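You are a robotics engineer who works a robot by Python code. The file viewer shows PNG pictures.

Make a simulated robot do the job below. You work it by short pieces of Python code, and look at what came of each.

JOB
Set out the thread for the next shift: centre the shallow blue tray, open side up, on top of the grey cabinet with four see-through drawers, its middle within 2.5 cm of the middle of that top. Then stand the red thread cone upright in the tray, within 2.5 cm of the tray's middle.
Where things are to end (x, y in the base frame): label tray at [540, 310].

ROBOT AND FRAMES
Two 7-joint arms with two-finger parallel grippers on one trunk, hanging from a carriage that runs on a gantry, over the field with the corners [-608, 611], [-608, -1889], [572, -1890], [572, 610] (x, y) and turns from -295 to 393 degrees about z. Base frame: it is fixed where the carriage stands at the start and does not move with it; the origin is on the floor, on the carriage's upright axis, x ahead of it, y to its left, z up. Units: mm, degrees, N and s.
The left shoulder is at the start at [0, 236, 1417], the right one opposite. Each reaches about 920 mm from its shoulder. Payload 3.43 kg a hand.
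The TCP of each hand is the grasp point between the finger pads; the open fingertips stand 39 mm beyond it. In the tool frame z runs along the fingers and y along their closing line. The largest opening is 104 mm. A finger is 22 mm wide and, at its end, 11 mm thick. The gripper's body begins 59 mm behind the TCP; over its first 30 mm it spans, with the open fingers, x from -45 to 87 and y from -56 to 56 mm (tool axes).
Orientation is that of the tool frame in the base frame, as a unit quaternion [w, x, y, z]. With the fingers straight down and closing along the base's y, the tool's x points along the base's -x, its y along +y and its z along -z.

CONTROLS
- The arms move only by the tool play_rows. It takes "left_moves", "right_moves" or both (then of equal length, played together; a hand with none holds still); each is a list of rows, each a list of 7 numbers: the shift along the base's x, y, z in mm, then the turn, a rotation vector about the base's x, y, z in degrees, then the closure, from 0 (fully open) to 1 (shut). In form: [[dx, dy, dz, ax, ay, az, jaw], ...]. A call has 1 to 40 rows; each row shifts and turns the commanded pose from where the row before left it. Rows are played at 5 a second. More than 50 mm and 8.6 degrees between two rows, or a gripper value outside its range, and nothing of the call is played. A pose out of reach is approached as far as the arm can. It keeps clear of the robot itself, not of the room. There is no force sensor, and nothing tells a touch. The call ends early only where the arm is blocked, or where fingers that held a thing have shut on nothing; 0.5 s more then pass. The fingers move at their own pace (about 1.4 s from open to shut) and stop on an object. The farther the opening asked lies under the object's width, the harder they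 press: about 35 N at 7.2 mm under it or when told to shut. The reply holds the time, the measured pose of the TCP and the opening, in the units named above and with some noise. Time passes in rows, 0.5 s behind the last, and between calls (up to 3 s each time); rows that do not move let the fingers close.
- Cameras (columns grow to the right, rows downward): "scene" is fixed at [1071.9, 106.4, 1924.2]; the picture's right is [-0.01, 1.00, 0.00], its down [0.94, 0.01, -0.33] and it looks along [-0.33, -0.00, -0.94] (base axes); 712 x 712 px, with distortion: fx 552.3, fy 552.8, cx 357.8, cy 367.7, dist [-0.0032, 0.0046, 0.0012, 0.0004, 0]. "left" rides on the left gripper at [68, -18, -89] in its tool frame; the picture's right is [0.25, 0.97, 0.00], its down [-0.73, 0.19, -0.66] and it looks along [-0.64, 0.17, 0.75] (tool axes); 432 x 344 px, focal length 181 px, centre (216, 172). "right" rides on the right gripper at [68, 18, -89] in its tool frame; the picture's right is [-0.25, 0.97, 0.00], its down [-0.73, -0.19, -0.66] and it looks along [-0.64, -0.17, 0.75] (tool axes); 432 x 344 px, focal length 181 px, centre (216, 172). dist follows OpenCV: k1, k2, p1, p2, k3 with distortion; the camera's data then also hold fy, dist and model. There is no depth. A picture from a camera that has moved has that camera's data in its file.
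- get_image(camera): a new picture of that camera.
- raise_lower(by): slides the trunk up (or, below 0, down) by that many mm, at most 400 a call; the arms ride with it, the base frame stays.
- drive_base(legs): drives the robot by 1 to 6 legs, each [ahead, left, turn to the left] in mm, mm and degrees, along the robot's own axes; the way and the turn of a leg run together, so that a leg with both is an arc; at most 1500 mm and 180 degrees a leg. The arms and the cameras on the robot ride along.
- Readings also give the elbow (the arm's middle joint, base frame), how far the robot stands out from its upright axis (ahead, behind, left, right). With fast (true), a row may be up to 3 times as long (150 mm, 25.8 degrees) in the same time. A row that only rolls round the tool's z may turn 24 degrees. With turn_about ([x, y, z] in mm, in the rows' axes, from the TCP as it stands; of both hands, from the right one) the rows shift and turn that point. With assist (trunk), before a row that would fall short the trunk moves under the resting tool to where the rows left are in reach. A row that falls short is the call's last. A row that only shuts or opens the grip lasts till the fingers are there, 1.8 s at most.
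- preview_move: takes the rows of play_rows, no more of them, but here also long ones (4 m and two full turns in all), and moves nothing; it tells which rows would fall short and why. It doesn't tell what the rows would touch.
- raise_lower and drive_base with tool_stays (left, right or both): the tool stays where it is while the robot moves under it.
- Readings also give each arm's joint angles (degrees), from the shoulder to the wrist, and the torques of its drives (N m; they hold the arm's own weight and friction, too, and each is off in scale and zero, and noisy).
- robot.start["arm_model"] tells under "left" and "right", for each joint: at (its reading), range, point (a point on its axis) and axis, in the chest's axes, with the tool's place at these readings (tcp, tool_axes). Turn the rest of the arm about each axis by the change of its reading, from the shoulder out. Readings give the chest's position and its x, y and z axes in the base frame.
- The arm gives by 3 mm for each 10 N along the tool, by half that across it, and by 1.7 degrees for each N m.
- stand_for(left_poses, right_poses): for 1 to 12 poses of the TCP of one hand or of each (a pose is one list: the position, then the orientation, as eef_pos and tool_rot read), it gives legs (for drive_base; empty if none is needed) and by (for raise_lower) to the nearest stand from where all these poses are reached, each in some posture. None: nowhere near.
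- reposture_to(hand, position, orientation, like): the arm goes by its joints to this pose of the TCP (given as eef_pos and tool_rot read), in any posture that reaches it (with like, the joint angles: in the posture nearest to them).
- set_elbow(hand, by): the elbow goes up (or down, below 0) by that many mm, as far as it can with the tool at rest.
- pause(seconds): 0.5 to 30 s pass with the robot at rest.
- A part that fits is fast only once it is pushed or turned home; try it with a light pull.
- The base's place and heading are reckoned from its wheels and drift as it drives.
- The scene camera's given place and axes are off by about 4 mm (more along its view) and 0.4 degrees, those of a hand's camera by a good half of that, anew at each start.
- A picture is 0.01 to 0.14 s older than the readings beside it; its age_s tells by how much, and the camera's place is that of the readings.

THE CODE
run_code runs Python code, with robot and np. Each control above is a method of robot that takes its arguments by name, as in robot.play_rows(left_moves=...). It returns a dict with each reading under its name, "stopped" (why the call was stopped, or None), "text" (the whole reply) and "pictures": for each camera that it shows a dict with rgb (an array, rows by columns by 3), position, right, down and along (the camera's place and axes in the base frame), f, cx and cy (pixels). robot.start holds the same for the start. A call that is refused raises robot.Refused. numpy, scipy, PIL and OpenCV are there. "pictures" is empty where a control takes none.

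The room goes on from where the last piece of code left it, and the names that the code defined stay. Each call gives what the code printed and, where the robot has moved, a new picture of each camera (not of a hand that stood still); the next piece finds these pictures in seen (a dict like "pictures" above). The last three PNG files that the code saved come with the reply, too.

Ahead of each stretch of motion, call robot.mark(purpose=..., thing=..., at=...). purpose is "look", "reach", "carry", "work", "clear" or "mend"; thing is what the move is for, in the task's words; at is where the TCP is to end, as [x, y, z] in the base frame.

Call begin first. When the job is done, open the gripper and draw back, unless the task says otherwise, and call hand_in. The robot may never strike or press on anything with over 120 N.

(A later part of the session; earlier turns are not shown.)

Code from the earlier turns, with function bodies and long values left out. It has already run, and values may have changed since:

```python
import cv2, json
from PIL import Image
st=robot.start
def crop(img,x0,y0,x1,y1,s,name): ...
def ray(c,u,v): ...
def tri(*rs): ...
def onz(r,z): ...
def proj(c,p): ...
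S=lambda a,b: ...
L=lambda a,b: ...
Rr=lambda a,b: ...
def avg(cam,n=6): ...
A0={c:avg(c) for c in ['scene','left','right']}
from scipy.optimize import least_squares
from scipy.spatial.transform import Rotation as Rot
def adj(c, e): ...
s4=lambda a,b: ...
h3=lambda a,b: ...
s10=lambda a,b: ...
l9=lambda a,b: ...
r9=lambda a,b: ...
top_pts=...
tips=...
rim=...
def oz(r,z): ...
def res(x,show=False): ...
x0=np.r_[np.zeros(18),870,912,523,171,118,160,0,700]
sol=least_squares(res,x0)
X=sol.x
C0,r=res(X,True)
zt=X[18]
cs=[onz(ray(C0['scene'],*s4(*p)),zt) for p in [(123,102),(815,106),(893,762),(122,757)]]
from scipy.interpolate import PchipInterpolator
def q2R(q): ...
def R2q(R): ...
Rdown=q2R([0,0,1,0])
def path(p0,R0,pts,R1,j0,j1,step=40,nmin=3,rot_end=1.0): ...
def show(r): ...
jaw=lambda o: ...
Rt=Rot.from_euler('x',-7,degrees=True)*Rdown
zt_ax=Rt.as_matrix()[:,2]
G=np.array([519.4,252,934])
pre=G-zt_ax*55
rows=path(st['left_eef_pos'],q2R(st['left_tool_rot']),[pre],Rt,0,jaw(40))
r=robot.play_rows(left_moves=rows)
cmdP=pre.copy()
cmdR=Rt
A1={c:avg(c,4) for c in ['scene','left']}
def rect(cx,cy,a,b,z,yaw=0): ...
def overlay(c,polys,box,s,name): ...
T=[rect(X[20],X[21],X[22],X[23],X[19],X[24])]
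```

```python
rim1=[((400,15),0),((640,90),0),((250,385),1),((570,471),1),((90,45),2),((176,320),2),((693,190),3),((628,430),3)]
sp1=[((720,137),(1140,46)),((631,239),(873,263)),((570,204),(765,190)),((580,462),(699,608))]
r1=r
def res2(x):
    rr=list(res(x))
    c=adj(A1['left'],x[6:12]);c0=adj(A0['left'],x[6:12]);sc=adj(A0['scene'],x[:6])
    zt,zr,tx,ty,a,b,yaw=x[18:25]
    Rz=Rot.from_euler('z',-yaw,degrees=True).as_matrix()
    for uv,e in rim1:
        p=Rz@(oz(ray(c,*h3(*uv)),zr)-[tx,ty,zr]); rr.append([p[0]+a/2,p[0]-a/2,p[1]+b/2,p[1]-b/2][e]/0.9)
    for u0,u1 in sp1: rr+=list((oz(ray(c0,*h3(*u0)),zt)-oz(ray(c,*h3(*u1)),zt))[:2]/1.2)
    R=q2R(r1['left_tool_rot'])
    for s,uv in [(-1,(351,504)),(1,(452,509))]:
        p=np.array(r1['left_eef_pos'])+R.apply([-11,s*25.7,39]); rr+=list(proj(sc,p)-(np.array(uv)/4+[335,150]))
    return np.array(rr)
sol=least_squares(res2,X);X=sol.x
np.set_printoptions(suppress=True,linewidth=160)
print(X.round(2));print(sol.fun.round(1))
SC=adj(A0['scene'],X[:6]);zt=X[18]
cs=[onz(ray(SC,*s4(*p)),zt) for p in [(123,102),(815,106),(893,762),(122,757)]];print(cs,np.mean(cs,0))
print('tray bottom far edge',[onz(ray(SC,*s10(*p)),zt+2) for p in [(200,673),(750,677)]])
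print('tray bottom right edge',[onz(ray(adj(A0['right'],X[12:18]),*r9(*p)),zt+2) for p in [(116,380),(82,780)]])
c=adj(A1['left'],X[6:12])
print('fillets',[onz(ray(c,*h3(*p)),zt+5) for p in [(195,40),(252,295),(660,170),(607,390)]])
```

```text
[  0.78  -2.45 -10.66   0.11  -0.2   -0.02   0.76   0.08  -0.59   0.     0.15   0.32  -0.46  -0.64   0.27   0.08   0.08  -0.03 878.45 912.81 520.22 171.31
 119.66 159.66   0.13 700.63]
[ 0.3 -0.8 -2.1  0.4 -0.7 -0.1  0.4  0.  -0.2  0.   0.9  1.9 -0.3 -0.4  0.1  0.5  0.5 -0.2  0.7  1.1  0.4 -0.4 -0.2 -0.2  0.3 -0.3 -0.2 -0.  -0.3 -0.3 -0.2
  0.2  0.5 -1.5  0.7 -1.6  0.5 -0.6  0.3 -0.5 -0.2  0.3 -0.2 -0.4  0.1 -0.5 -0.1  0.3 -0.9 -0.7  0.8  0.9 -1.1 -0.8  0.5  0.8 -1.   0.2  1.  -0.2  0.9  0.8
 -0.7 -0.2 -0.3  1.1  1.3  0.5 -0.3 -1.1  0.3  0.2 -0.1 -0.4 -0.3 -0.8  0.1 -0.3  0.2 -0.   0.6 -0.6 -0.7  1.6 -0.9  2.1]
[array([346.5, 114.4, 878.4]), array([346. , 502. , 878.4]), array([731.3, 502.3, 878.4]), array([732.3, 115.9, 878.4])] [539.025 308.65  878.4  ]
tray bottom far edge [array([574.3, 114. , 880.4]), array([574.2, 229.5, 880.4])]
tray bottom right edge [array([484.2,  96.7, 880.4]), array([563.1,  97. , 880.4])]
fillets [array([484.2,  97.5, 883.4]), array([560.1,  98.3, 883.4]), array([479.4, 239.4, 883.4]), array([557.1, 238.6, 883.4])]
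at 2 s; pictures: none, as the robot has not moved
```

```python
G=np.array([520.0,252.0,927.0])
robot.mark(purpose="reach",thing="shallow blue tray",at=G.tolist())
rows=path(cmdP,cmdR,[G],Rt,0,jaw(40),step=25)+[[0,0,0,0,0,0,1]]
r=robot.play_rows(left_moves=rows);show(r);cmdP=G.copy()
A2={c:avg(c,3) for c in ['scene','left']}
T=[rect(X[20],X[21],X[22],X[23],X[19],X[24])]
overlay(adj(A2['left'],X[6:12]),T,(0,0,432,344),3,'a.png')
overlay(adj(A2['scene'],X[0:6]),T,(335,150,585,400),4,'b.png')
```

```text
stopped None
clock 4.0
left_eef_pos [523.8, 252.9, 934.9]
left_tool_rot [0.002, -0.003, 0.998, -0.066]
left_opening 2.6
left_joint angles [4.9, 2.6, 40.8, 50.2, 149.4, 115.1, 137.7]
left_joint torques [1.08, 6.25, 7.06, 6.4, -0.1, 0.44, 0.11]
left_elbow [147.2, 249.0, 1158.6]
right_eef_pos [466.9, -91.9, 1196.0]
robot x, y, heading [1.0, 0.4, 0.2]
chest position [0.1, 0.3, 1413.2]
at 4 s; pictures: scene, left, a.png, b.png
```

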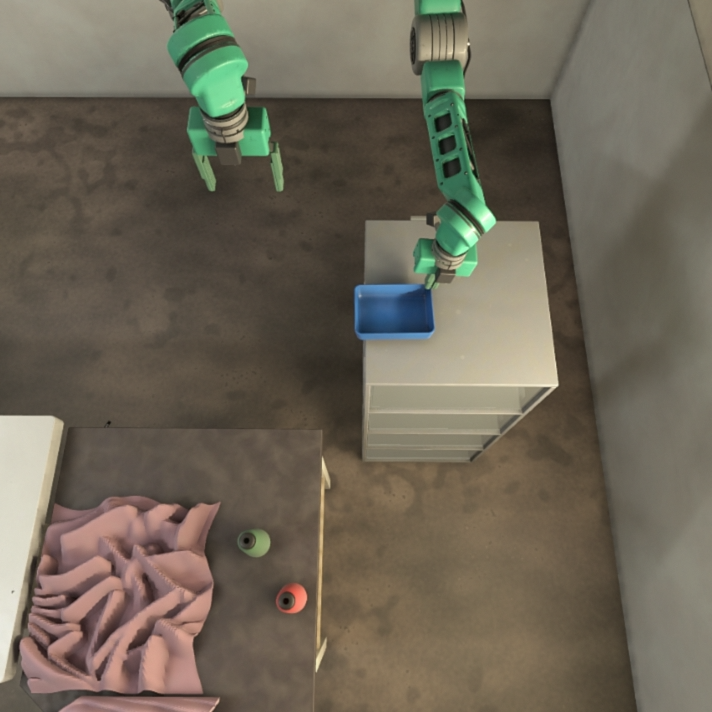

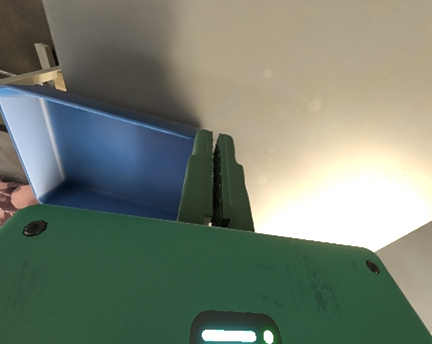

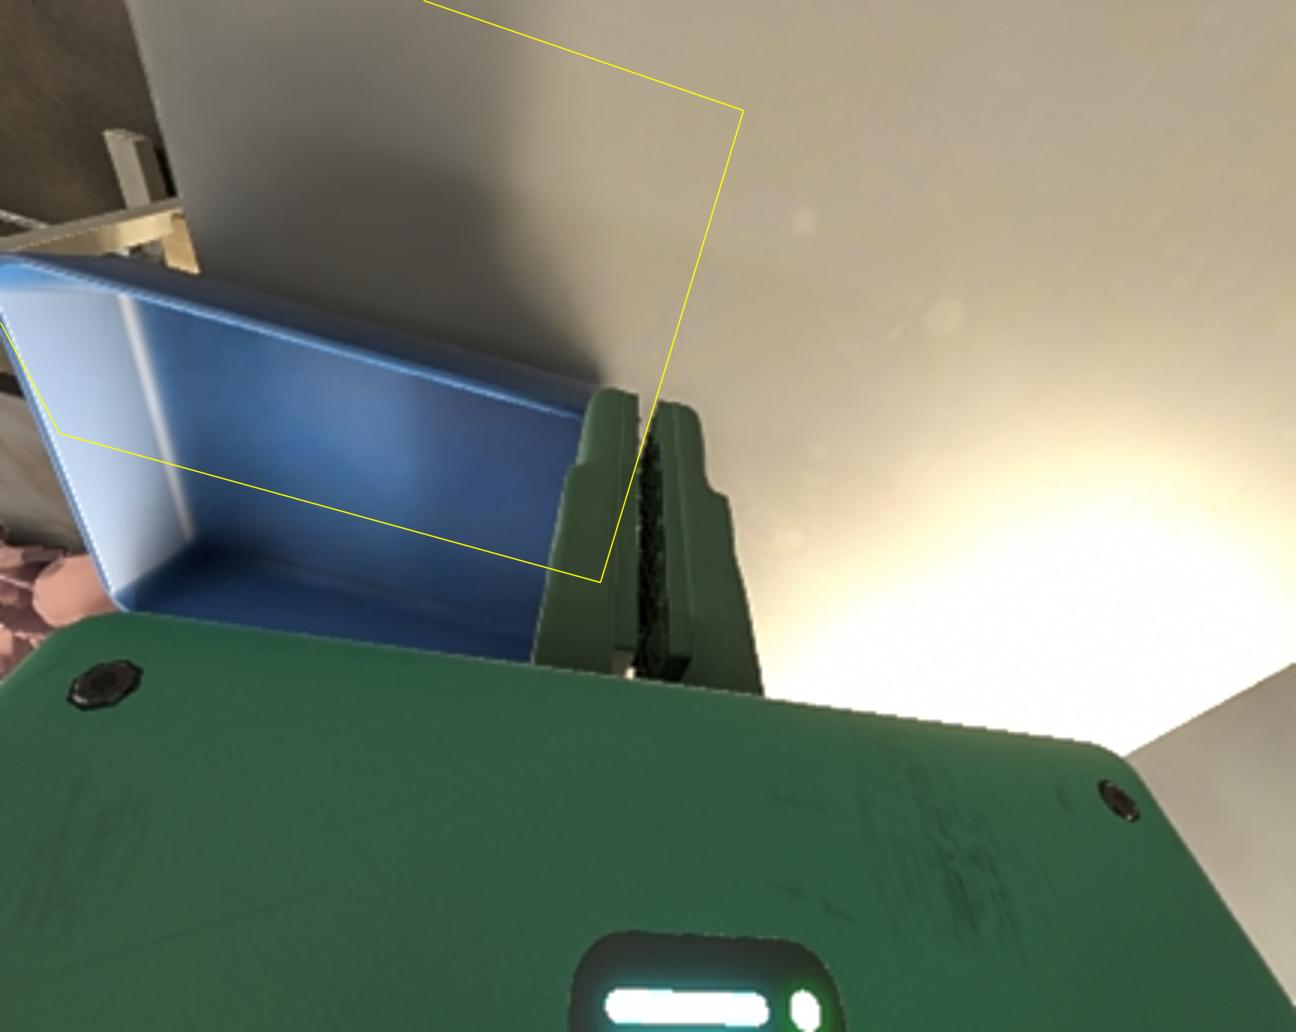

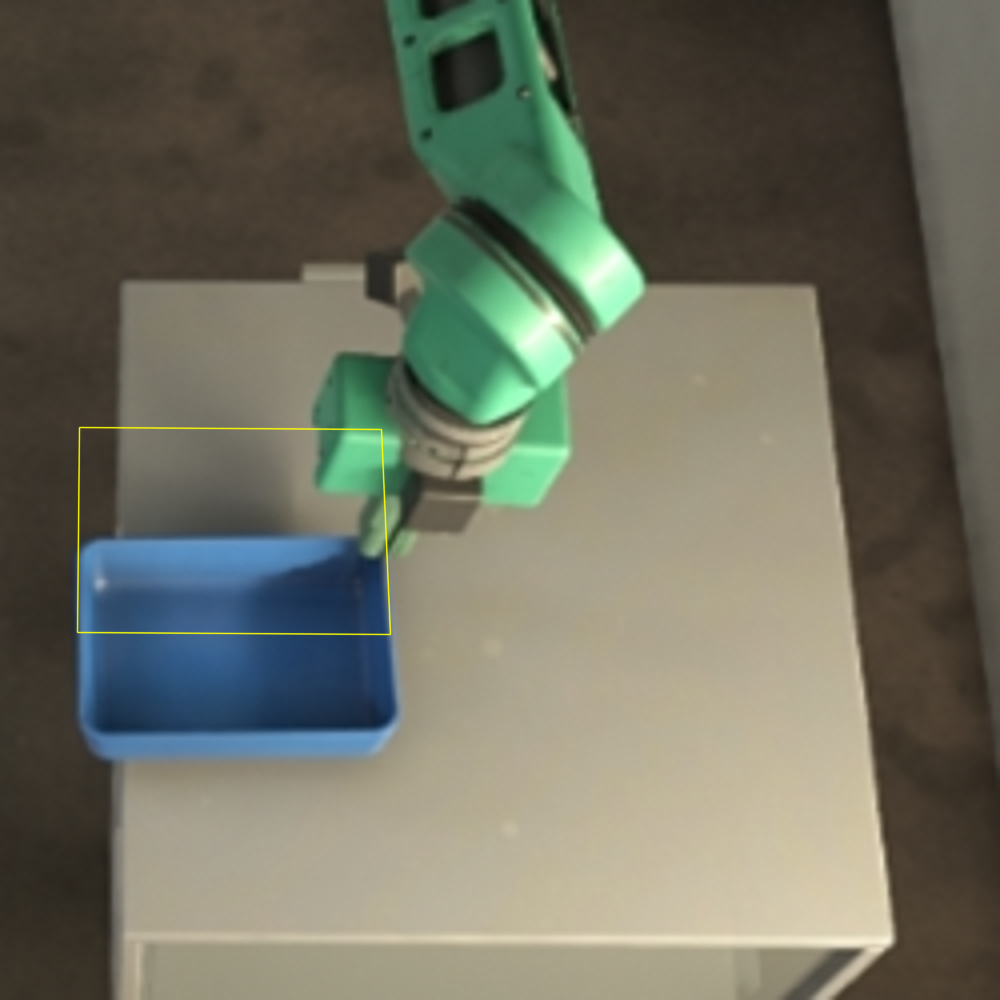

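```python
r2=r
def res3(x):
    rr=list(res2(x[:26]))[:-4]
    sc=adj(A0['scene'],x[:6]);R=q2R(r1['left_tool_rot'])
    for s,uv in [(-1,(351,504)),(1,(452,509))]:
        p=np.array(r1['left_eef_pos'])+R.apply([-11,s*25.7,27]); rr+=list(proj(sc,p)-(np.array(uv)/4+[335,150]))
    return np.array(rr)
sol=least_squares(res3,X);X=sol.x;print(X.round(2),sol.fun[-4:].round(1))
SC=adj(A0['scene'],X[:6]);zt,zr=X[18:20]
cs=[onz(ray(SC,*s4(*p)),zt) for p in [(123,102),(815,106),(893,762),(122,757)]];print(np.mean(cs,0))
print([onz(ray(SC,335+a/4,150+b/4),zr) for a,b in [(120,537),(330,538),(120,736),(360,735),(79,580),(79,700),(392,600),(398,700)]])
c=adj(A2['left'],X[6:12])
print([onz(ray(c,*h3(*p)),zr) for p in [(100,271),(560,402),(10,345),(100,580)]])
B=avg('scene',3)
overlay(adj(B,X[:6]),[rect(582,172.5,120,160,zr,-0.3)],(340,260,460,360),8,'a.png')
```

```text
[  0.71  -2.01  -8.89   0.22  -0.14  -0.11   1.37   0.13  -2.26   0.02   0.2    0.3    0.    -0.94  -0.71   0.12   0.14  -0.03 880.22 914.23 518.92 172.
 119.5  159.44   0.18 702.3 ] [ 0.3 -0.4  0.4  0.2]
[537.45  309.275 880.2  ]
[array([524.3, 114.3, 914.2]), array([523.8, 223.1, 914.2]), array([636.2, 115.1, 914.2]), array([634.4, 235.3, 914.2]), array([549.3,  93.4, 914.2]), array([616.7,  94.3, 914.2]), array([559.1, 253.9, 914.2]), array([615. , 255. , 914.2])]
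[array([523.6, 124.6, 914.2]), array([521.9, 230.4, 914.2]), array([552. ,  91.9, 914.2]), array([649.1,  77.6, 914.2])]
at 4 s; pictures: a.png
```

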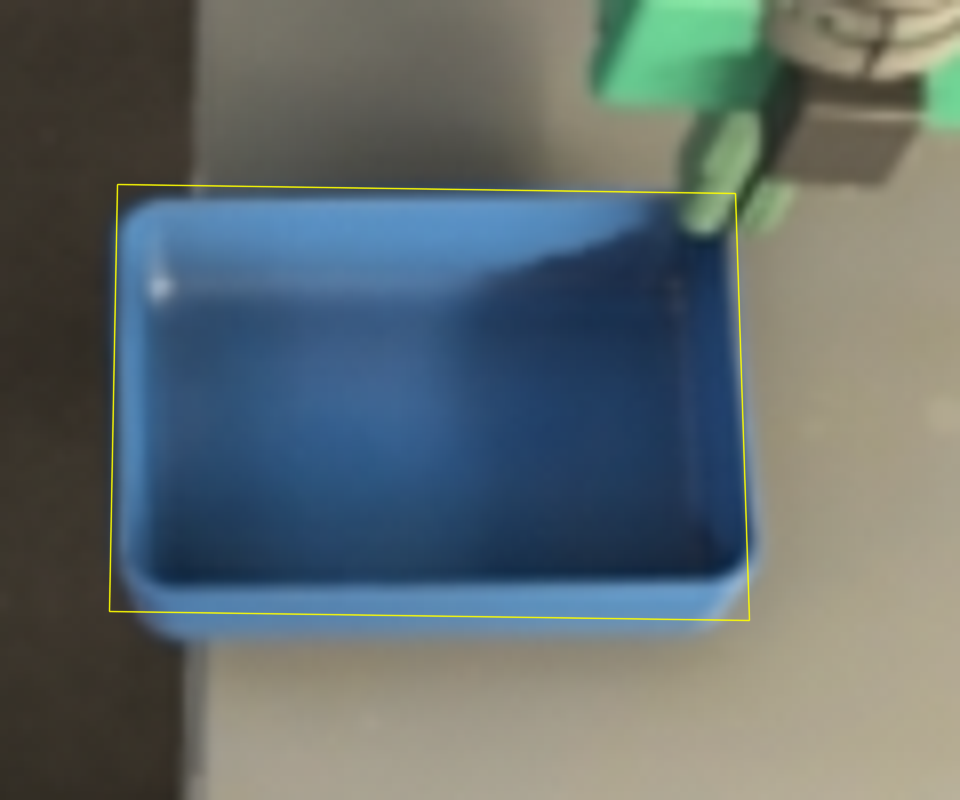

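```python
pre=np.array([584,260,964.])
robot.mark(purpose="mend",thing="shallow blue tray",at=pre.tolist())
j=jaw(32)
rows=[[0,0.4,4,0,0,0,j],[0,0.4,4,0,0,0,j],[0,0.4,3,0,0,0,j],[0,0.5,4,0,0,0,j]]
p=cmdP+np.sum(np.array(rows)[:,:3],0)
rows+=path(p,cmdR,[p+[4,2.5,19],p+[30,5,25],pre],Rt,j,j,step=22)
r=robot.play_rows(left_moves=rows);show(r);cmdP=pre.copy()
A3={c:avg(c,3) for c in ['scene','left']}
T=[rect(584,173.5,119.5,159.5,zr,0.5)]
overlay(adj(A3['left'],X[6:12]),T,(0,0,432,344),3,'a.png')
overlay(adj(A3['scene'],X[:6]),T,(340,260,460,360),8,'b.png')
```

```text
stopped None
clock 6.5
left_eef_pos [583.9, 260.3, 966.0]
left_tool_rot [-0.001, -0.002, 0.998, -0.065]
left_opening 32.0
left_joint angles [5.0, 20.1, 34.3, 37.8, 149.9, 113.8, 138.1]
left_joint torques [2.48, 13.4, 11.55, 13.02, -0.16, 0.52, 0.02]
left_elbow [207.5, 253.2, 1202.8]
right_eef_pos [466.4, -92.3, 1196.0]
robot x, y, heading [1.0, 0.4, 0.2]
chest position [0.2, -0.5, 1416.8]
at 7 s; pictures: scene, left, a.png, b.png
```

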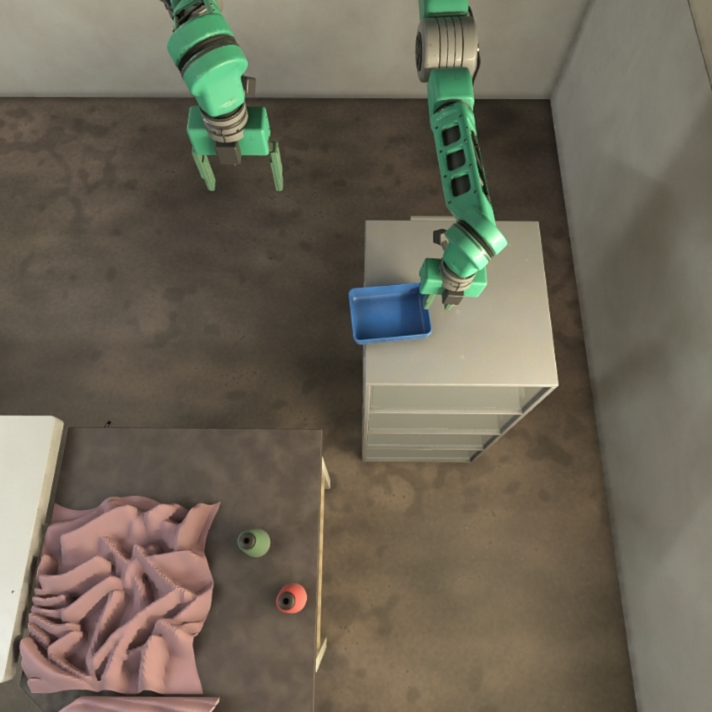

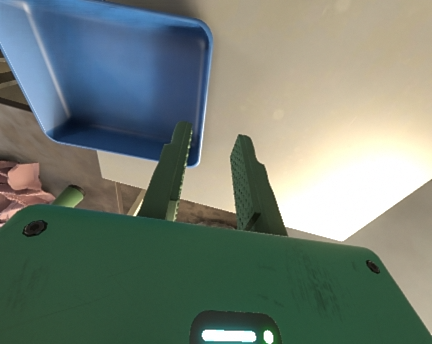

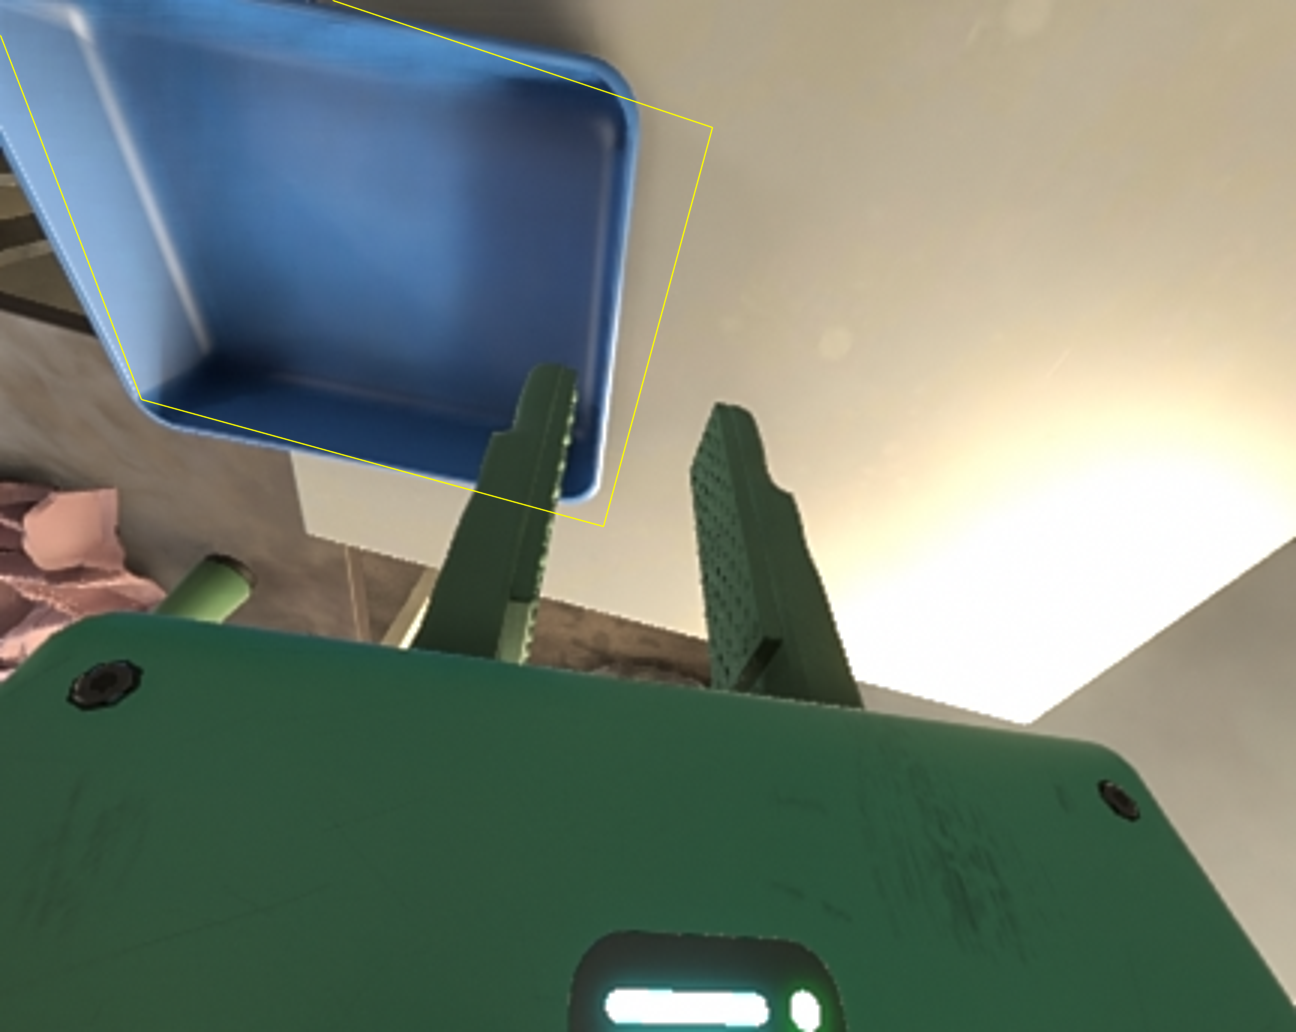

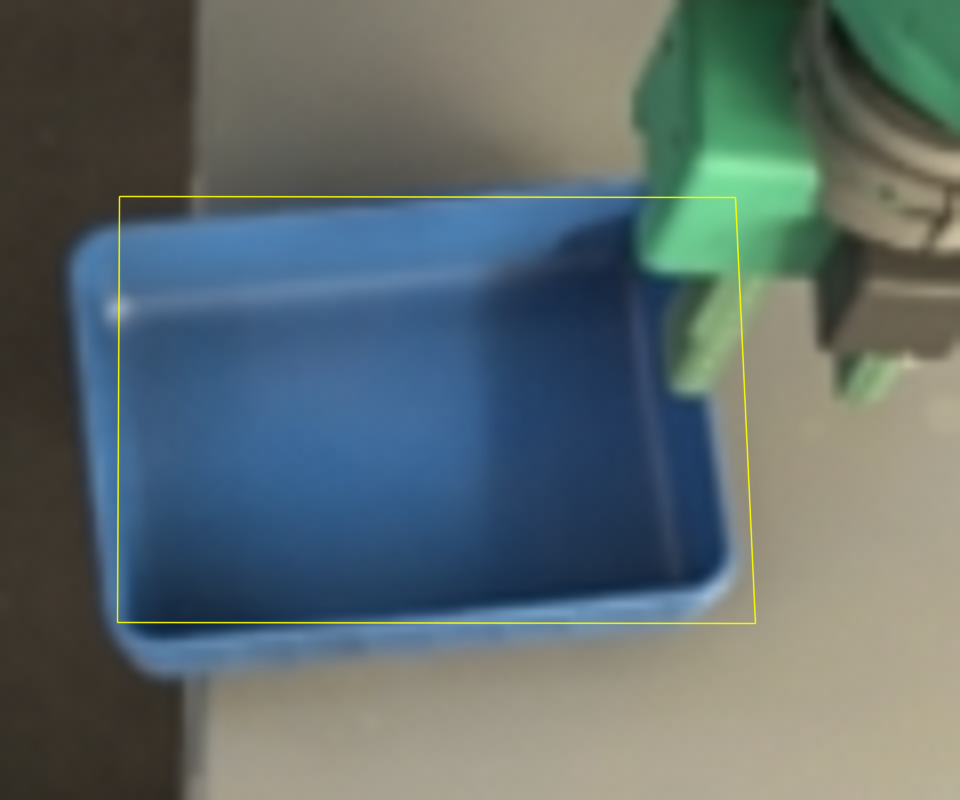

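```python
def fit_tray(obs,x0,z=None):
    def f(x):
        Rz=Rot.from_euler('z',-x[2],degrees=True).as_matrix();o=[]
        for rr,e in obs:
            p=Rz@(oz(rr,x[3])-[x[0],x[1],x[3]]);o.append([p[0]+59.75,p[0]-59.75,p[1]+79.75,p[1]-79.75][e])
        return o
    s=least_squares(f,x0);return s.x.round(1),s.fun.round(1)
c=adj(A3['left'],X[6:12])
oL=[(ray(c,*h3(*p)),e) for p,e in [((350,11),0),((570,51),0),((220,437),1),((450,482),1),((10,158),2),((115,365),2),((636,160),3),((606,440),3)]]
oS=[(ray(SC,340+p[0]/8,260+p[1]/8),e) for p,e in [((150,222),0),((600,182),0),((200,646),1),((660,604),1),((72,300),2),((103,590),2),((716,420),3),((733,540),3)]]
print(fit_tray(oL,[584,165,6,914]));print(fit_tray(oS,[584,165,6,914]));TT,e=fit_tray(oL+oS,[584,165,6,914]);print(TT,e)
```

```text
(array([586.3, 164.3,   6.7, 914.1]), array([ 0.1, -0.2, -0.2,  0.3,  0.1, -0.1, -0.2,  0.2]))
(array([584.5, 165.3,   6.3, 912.3]), array([ 0.1,  0.1, -0.1, -0. , -0.2,  0.1,  0.3, -0.2]))
[585.8 164.9   6.4 914.7] [ 0.5 -0.1 -0.1  0.1  0.1  0.2 -1.  -0.3 -0.   0.3 -0.5 -0.2  0.4  0.4  0.4 -0.2]
at 7 s; pictures: none, as the robot has not moved
```

```python
def blue(img):
    im=np.asarray(img).astype(float);return (im[...,2]>im[...,0]+25)&(im[...,2]>im[...,1]+12)
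def leftpart(img):
    m=blue(img);m[:,400:]=0;m[:200]=0;m[420:]=0;m[:,:300]=0;v,u=np.nonzero(m);return np.array([u.mean(),v.mean()])
tc=np.array([586,164.6,0]);Rz=Rot.from_euler('z',6.5,degrees=True)
G=tc+Rz.apply([0,78.3,914]);Rg=Rz*Rt;print(G)
robot.mark(purpose="reach",thing="shallow blue tray",at=G.tolist())
rows=path(cmdP,cmdR,[G-Rg.as_matrix()[:,2]*30,G],Rg,j,j,step=16,rot_end=0.55)
r=robot.play_rows(left_moves=rows);cmdP=G.copy();cmdR=Rg
im=robot.get_image(camera='scene')['pictures']['scene']['rgb']
d=leftpart(im)-leftpart(A3['scene']['rgb']);print(d,r['left_eef_pos'],r['left_joint torques'])
if np.linalg.norm(d)<2 and r['left_eef_pos'][2]<G[2]+4:
    r=robot.play_rows(left_moves=[[0,0,0,0,0,0,1]])
show(r)
A4={c:avg(c,3) for c in ['scene','left']}
T=[rect(586,164.6,119.5,159.5,zr,6.5)]
overlay(adj(A4['left'],X[6:12]),T,(0,0,432,344),3,'a.png')
overlay(adj(A4['scene'],X[:6]),T,(340,260,460,360),8,'b.png')
```

```text
[577.13618836 242.3966763  914.        ]
[-0.02075362 -0.02177498] [578.1, 241.8, 912.7] [1.84, 13.31, 10.96, 12.69, -0.15, 0.53, -0.1]
stopped None
clock 9.5
left_eef_pos [579.8, 241.5, 913.5]
left_tool_rot [0.004, -0.057, 0.996, -0.065]
left_opening 3.3
left_joint angles [3.3, 20.5, 28.0, 38.2, 154.8, 104.1, 150.0]
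left_joint torques [2.43, 12.82, 10.54, 11.66, -0.29, 0.41, -0.05]
left_elbow [204.5, 246.0, 1185.4]
right_eef_pos [467.7, -91.6, 1196.1]
robot x, y, heading [1.0, 0.4, 0.2]
chest position [0.2, -0.5, 1416.6]
at 10 s; pictures: scene, left, a.png, b.png
```

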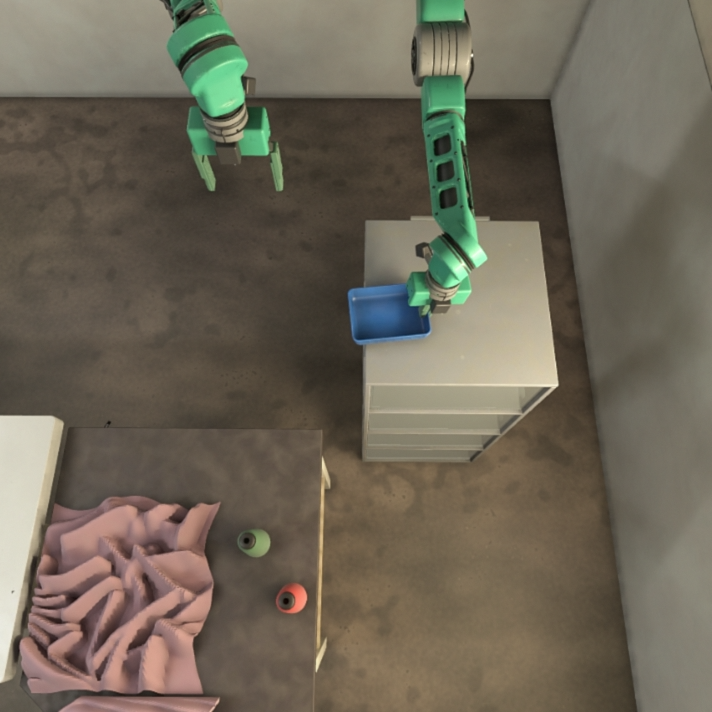

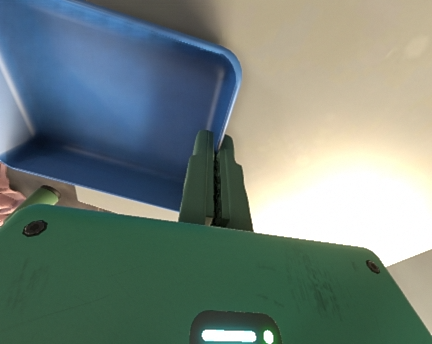

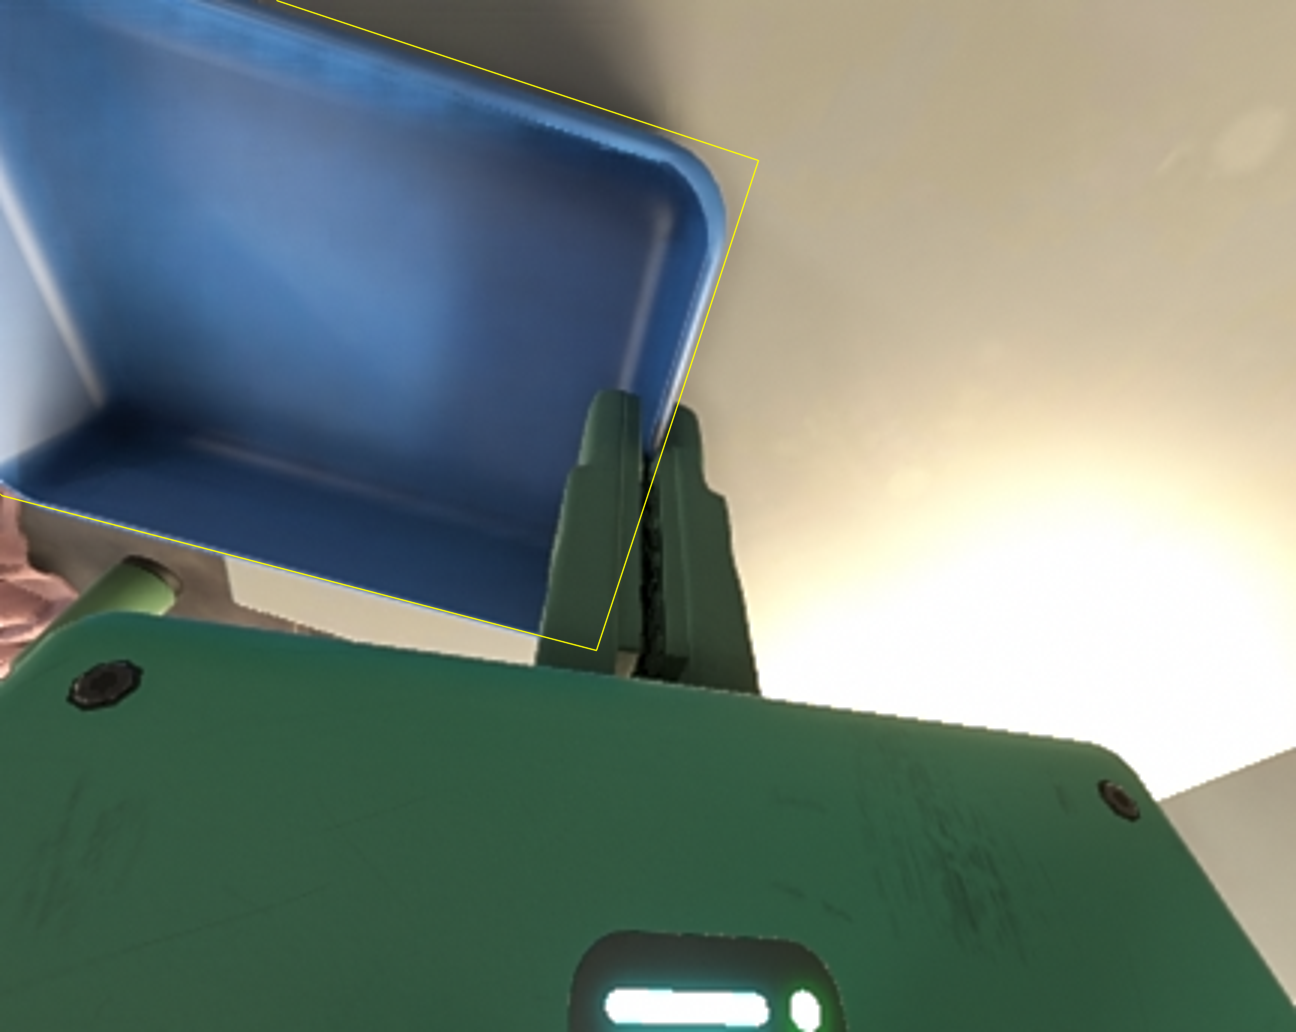

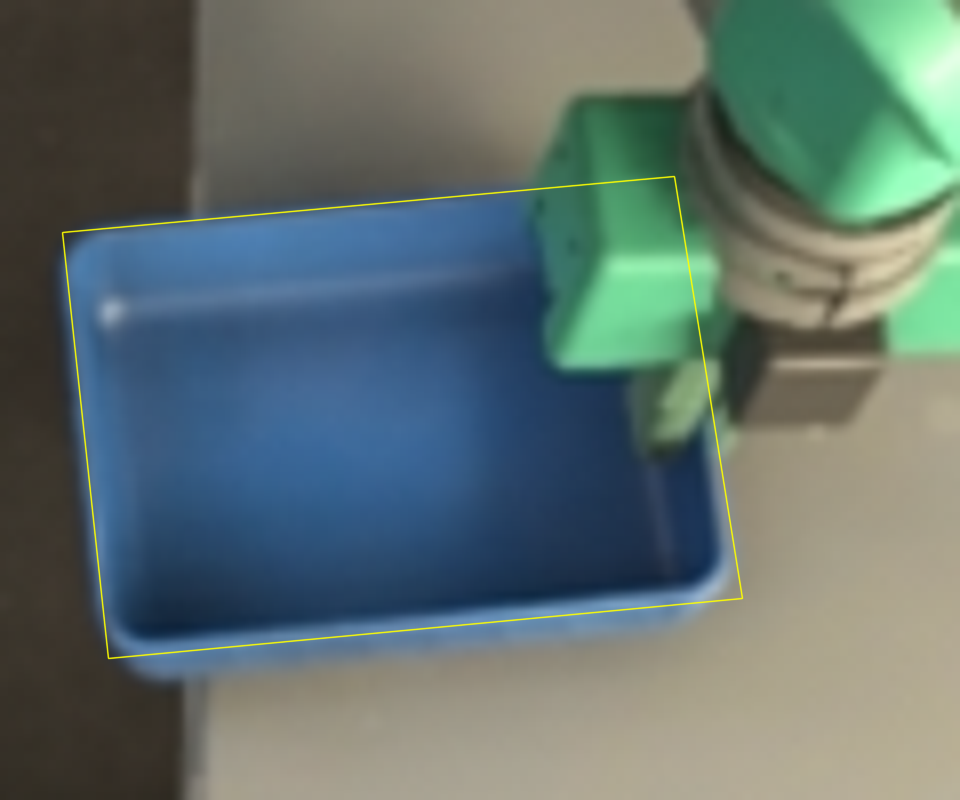

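```python
D=np.array([539,389,914.])
robot.mark(purpose="carry",thing="shallow blue tray",at=D.tolist())
rows=path(cmdP,cmdR,[cmdP+[-3,10,20],(cmdP+D)/2+[0,0,28],D+[1,-4,16],D],Rt,1,1,step=26,rot_end=0.85)
r=robot.play_rows(left_moves=rows);cmdP=D.copy();cmdR=Rt;show(r)
A5={c:avg(c,3) for c in ['scene','left']}
T=[rect(539,309.5,119.5,159.5,zr,0)]
overlay(adj(A5['left'],X[6:12]),T,(0,0,432,344),3,'a.png')
overlay(adj(A5['scene'],X[:6]),T+[cs],(335,150,585,400),4,'b.png')
```

```text
stopped None
clock 12.0
left_eef_pos [537.7, 388.5, 914.7]
left_tool_rot [0.001, -0.001, 0.998, -0.063]
left_opening 2.9
left_joint angles [18.6, 16.9, 31.1, 39.5, 151.9, 109.0, 126.4]
left_joint torques [2.09, 13.32, 11.54, 12.17, -0.13, 0.53, -0.1]
left_elbow [182.3, 296.8, 1181.8]
right_eef_pos [467.5, -91.6, 1196.0]
robot x, y, heading [1.0, 0.4, 0.2]
chest position [-0.0, -0.5, 1416.6]
at 12 s; pictures: scene, left, a.png, b.png
```

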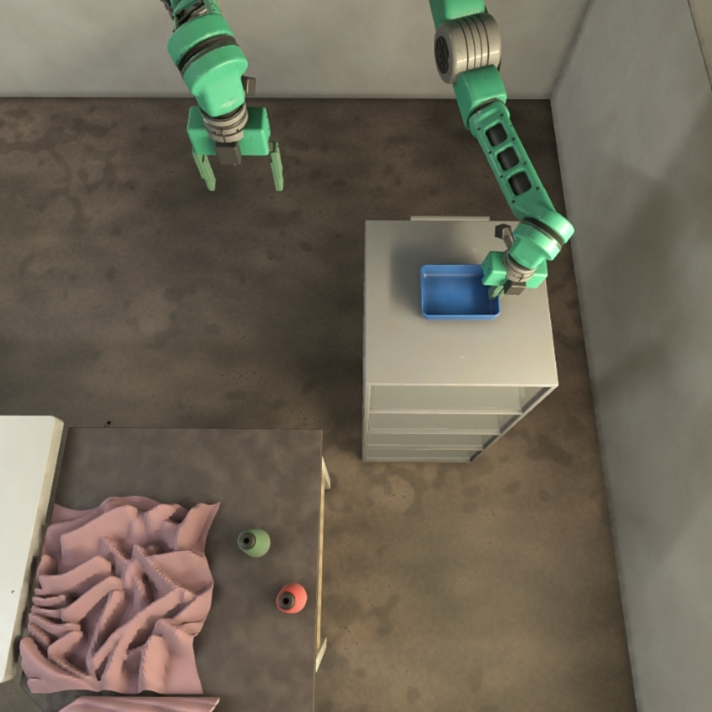

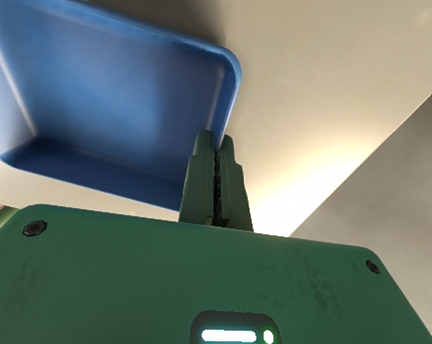

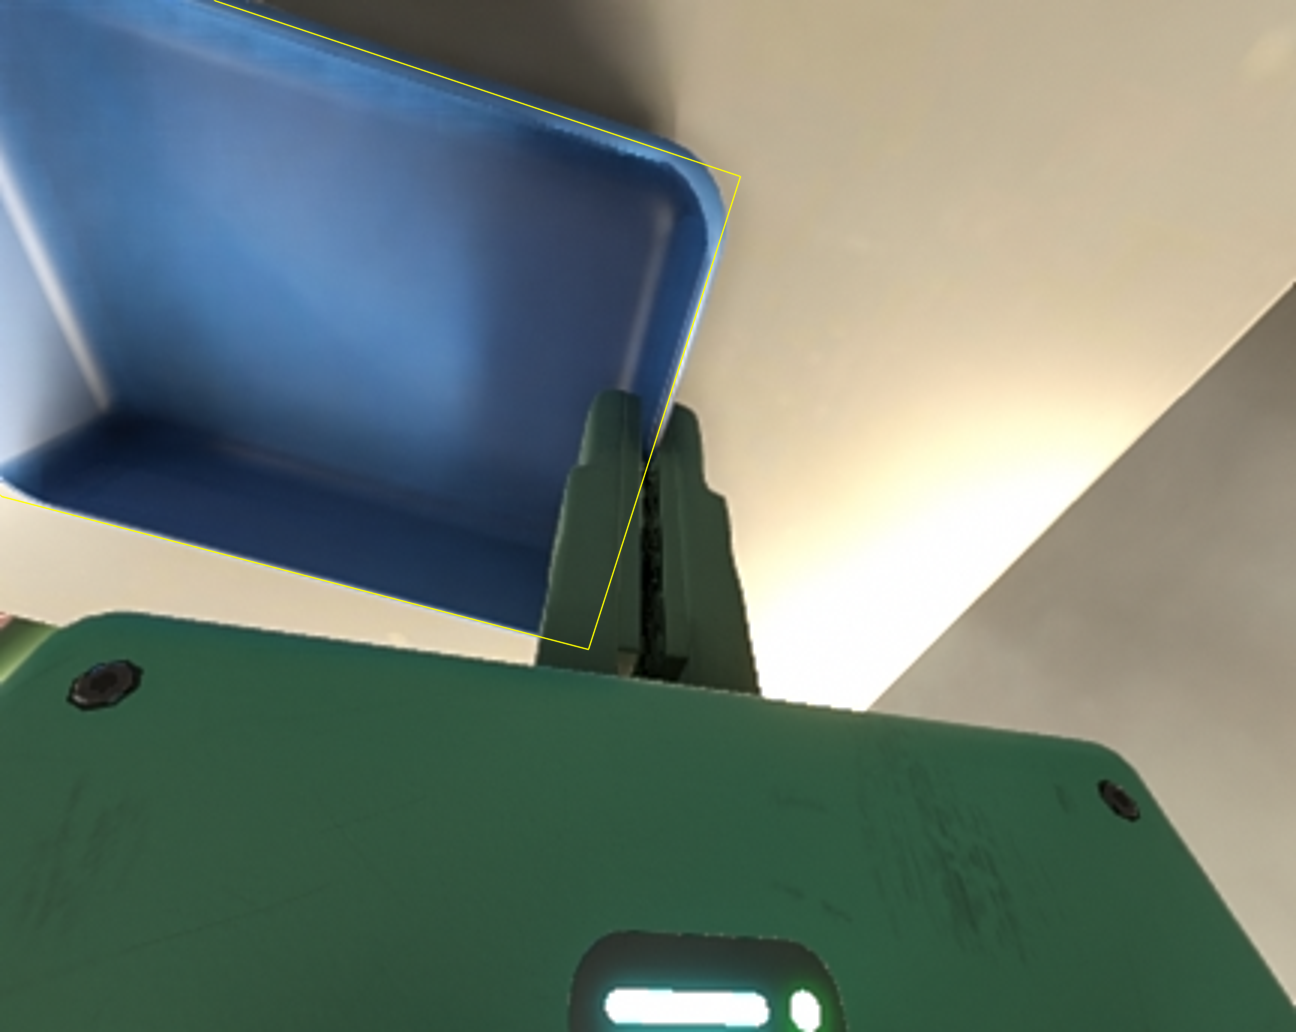

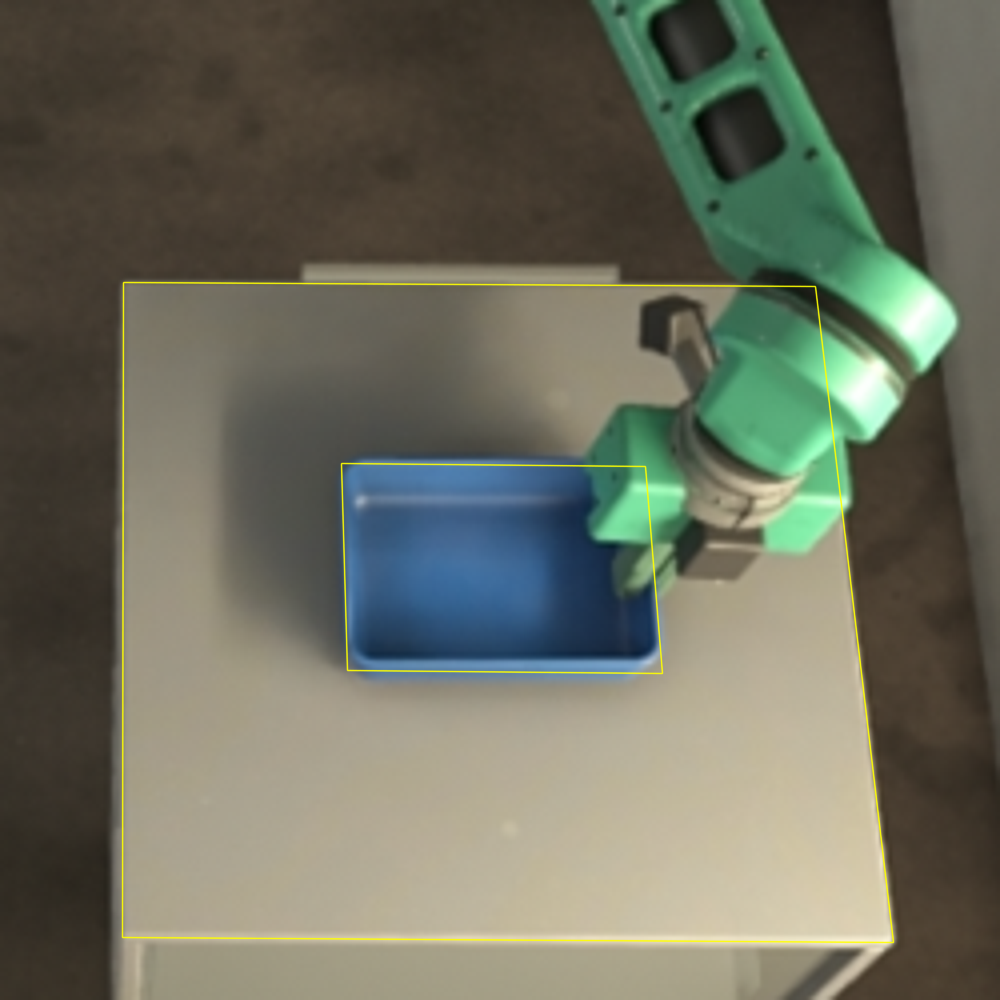

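```python
AM=st['arm_model']['left']
def fk(q):
    R=Rot.identity();t=np.zeros(3);pts=[]
    for i in range(7):
        p=np.array(AM['point'][i]);a=np.array(AM['axis'][i]);a=a/np.linalg.norm(a)
        pts.append(R.apply(p)+t)
        Ri=Rot.from_rotvec(a*np.radians(q[i]-AM['at'][i]))
        t=t+R.apply(p-Ri.apply(p));R=R*Ri
    return R.apply(AM['tcp'])+t,R*Rot.from_matrix(np.array(AM['tool_axes']).T),pts
lo,hi=np.array(AM['range']).T
def ik(p,R,chest,q0):
    def f(q):
        a,b,_=fk(q);return np.r_[a+chest-p,(b*R.inv()).as_rotvec(degrees=True)*4,(q-q0)*0.005]
    s=least_squares(f,np.clip(q0,lo+.1,hi-.1),bounds=(lo,hi));return s.x.round(0),round(float(np.linalg.norm(s.fun[:6])),1)
q0=np.array(r['left_joint angles']);print(fk(q0)[0]+r['chest position'])
print('cone',onz(ray(SC,220+585/8,500+780/8),X[25]+8),onz(ray(SC,220+527/8,500+810/8),X[25]+128))
print('green',tri(ray(SC,220+212/8,500+325/8),ray(adj(A0['right'],X[12:18]),220+233/9,120+833/9)))
for cy in (-330,-400):
  for dz in (0,-80,-140):
    for tilt in (0,12):
        ch=np.array([565,cy,1417+dz]);Rc=Rot.from_euler('y',-tilt,degrees=True)*Rdown
        Rp=Rot.from_euler('z',80,degrees=True)*Rc
        print(cy,dz,tilt,ik(np.array([1133,-26,800]),Rc,ch,q0),ik(np.array([536,250,1050]),Rp,ch,q0+[70,0,0,0,0,0,0]))
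crop(A0['right']['rgb'],0,130,200,300,6,'a.png')
```

```text
[537.95445019 389.11283826 914.84395807]
cone [1135.3  -26.6  710.3] [1135.7  -26.5  830.3]
green (array([1030.1, -108.2,  829.2]), [0.5, 0.5])
-330 0 0 (array([  7.,  41.,   2.,  23., 158.,  78., 151.]), 0.0) (array([ 95., -45.,  66.,  89., 123., 144., 108.]), 0.0)
-330 0 12 (array([  7.,  19.,  17.,  37., 162.,  72., 152.]), 0.0) (array([ 97., -42.,  46., 110., 137., 129., 118.]), 0.0)
-330 -80 0 (array([  7.,  22.,  24.,  36., 150.,  99., 143.]), 0.0) (array([ 95., -58.,  93.,  79., 115., 153., 101.]), 0.0)
-330 -80 12 (array([  7.,   9.,  28.,  48., 156.,  88., 146.]), 0.0) (array([ 97., -48.,  66., 105., 126., 145., 107.]), 0.0)
-330 -140 0 (array([  7.,  17.,  33.,  41., 144., 111., 137.]), 0.0) (array([ 95., -58.,  95.,  85., 106., 164.,  91.]), 19.4)
-330 -140 12 (array([  7.,   6.,  35.,  54., 151.,  99., 142.]), 0.0) (array([ 97., -57.,  87.,  97., 120., 153., 101.]), 0.0)
-400 0 0 (array([ 14.,  55., -13.,  19., 160.,  71., 147.]), 2.8) (array([ 94., -30.,  68.,  72., 125., 142., 111.]), 0.0)
-400 0 12 (array([ 15.,  25.,  12.,  34., 164.,  71., 144.]), 0.0) (array([ 96., -30.,  51.,  93., 137., 129., 119.]), 0.0)
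-400 -80 0 (array([ 14.,  27.,  21.,  32., 151.,  97., 137.]), 0.0) (array([ 94., -38.,  93.,  59., 118., 150., 104.]), 0.0)
-400 -80 12 (array([ 15.,  13.,  27.,  45., 158.,  87., 139.]), 0.0) (array([ 96., -34.,  69.,  87., 127., 143., 110.]), 0.0)
-400 -140 0 (array([ 14.,  21.,  31.,  38., 145., 109., 131.]), 0.0) (array([ 94., -35.,  95.,  61., 106., 164.,  92.]), 13.7)
-400 -140 12 (array([ 15.,   9.,  34.,  51., 153.,  98., 135.]), 0.0) (array([ 96., -40.,  88.,  77., 121., 150., 104.]), 0.0)
at 12 s; pictures: a.png
```

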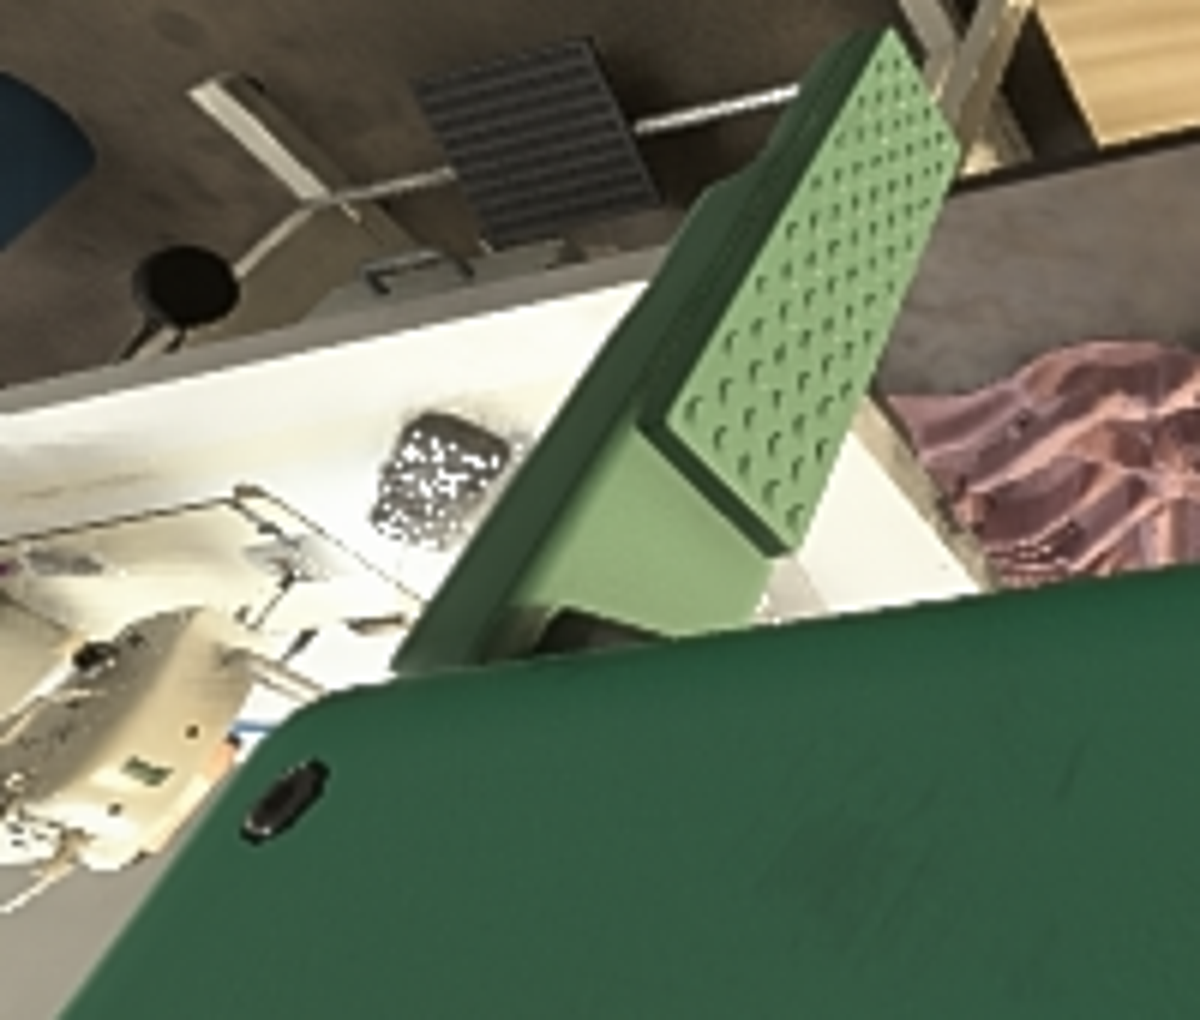

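```python
Rc=Rot.from_euler('y',-6,degrees=True)*Rdown
up=np.array([556,308,1000.])
robot.mark(purpose="clear",thing="shallow blue tray",at=up.tolist())
za=Rt.as_matrix()[:,2]
rows=path(cmdP,cmdR,[cmdP-za*30,cmdP-za*52+[0,-3,0],cmdP+[6,-22,78],up],Rt,0,jaw(28),step=30)
rows=np.array(rows);zc=np.cumsum(rows[:,2]);k=np.nonzero(zc>60)[0]
w=np.linalg.norm(rows[k,:3],axis=1);rows[k,3:6]=np.outer(w/w.sum(),(Rc*Rt.inv()).as_rotvec(degrees=True));rows[k,6]=jaw(90)
r=robot.play_rows(left_moves=[[0,0,0,0,0,0,jaw(28)]]+rows.tolist());show(r)
if r['stopped'] is None and r['left_eef_pos'][2]>990:
    robot.mark(purpose="reach",thing="red thread cone",at=[1120,-24,1000])
    r=robot.drive_base(legs=[[562,-333,0]]);show(r)
A6={c:avg(c,3) for c in ['scene','left','right']}
crop(A6['left']['rgb'],0,0,432,344,3,'a.png')
overlay(adj(A6['scene'],X[:6]),T+[cs],(335,150,585,400),4,'b.png')
```

```text
stopped None
clock 14.9
left_eef_pos [559.1, 307.6, 1000.2]
left_tool_rot [0.052, 0.0, 0.999, -0.002]
left_opening 89.7
left_joint angles [7.8, 6.2, 42.2, 52.3, 142.0, 116.5, 133.5]
left_joint torques [2.07, 11.76, 11.23, 12.8, -0.2, 0.44, -0.05]
left_elbow [161.9, 257.7, 1179.9]
right_eef_pos [467.9, -91.5, 1196.2]
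robot x, y, heading [1.0, 0.4, 0.2]
chest position [-0.8, 0.5, 1420.7]
stopped None
clock 18.7
left_eef_pos [1105.7, -27.8, 1000.6]
left_tool_rot [0.051, -0.003, 0.999, -0.003]
left_opening 89.7
left_joint angles [7.8, 6.2, 42.2, 52.3, 142.1, 116.5, 133.4]
left_joint torques [2.04, 11.89, 11.09, 12.56, -0.27, 0.35, -0.03]
left_elbow [709.2, -78.3, 1180.1]
right_eef_pos [1016.3, -427.6, 1196.3]
robot x, y, heading [548.2, -340.0, 0.2]
chest position [548.4, -339.6, 1420.7]
at 19 s; pictures: scene, right, left, a.png, b.png
```

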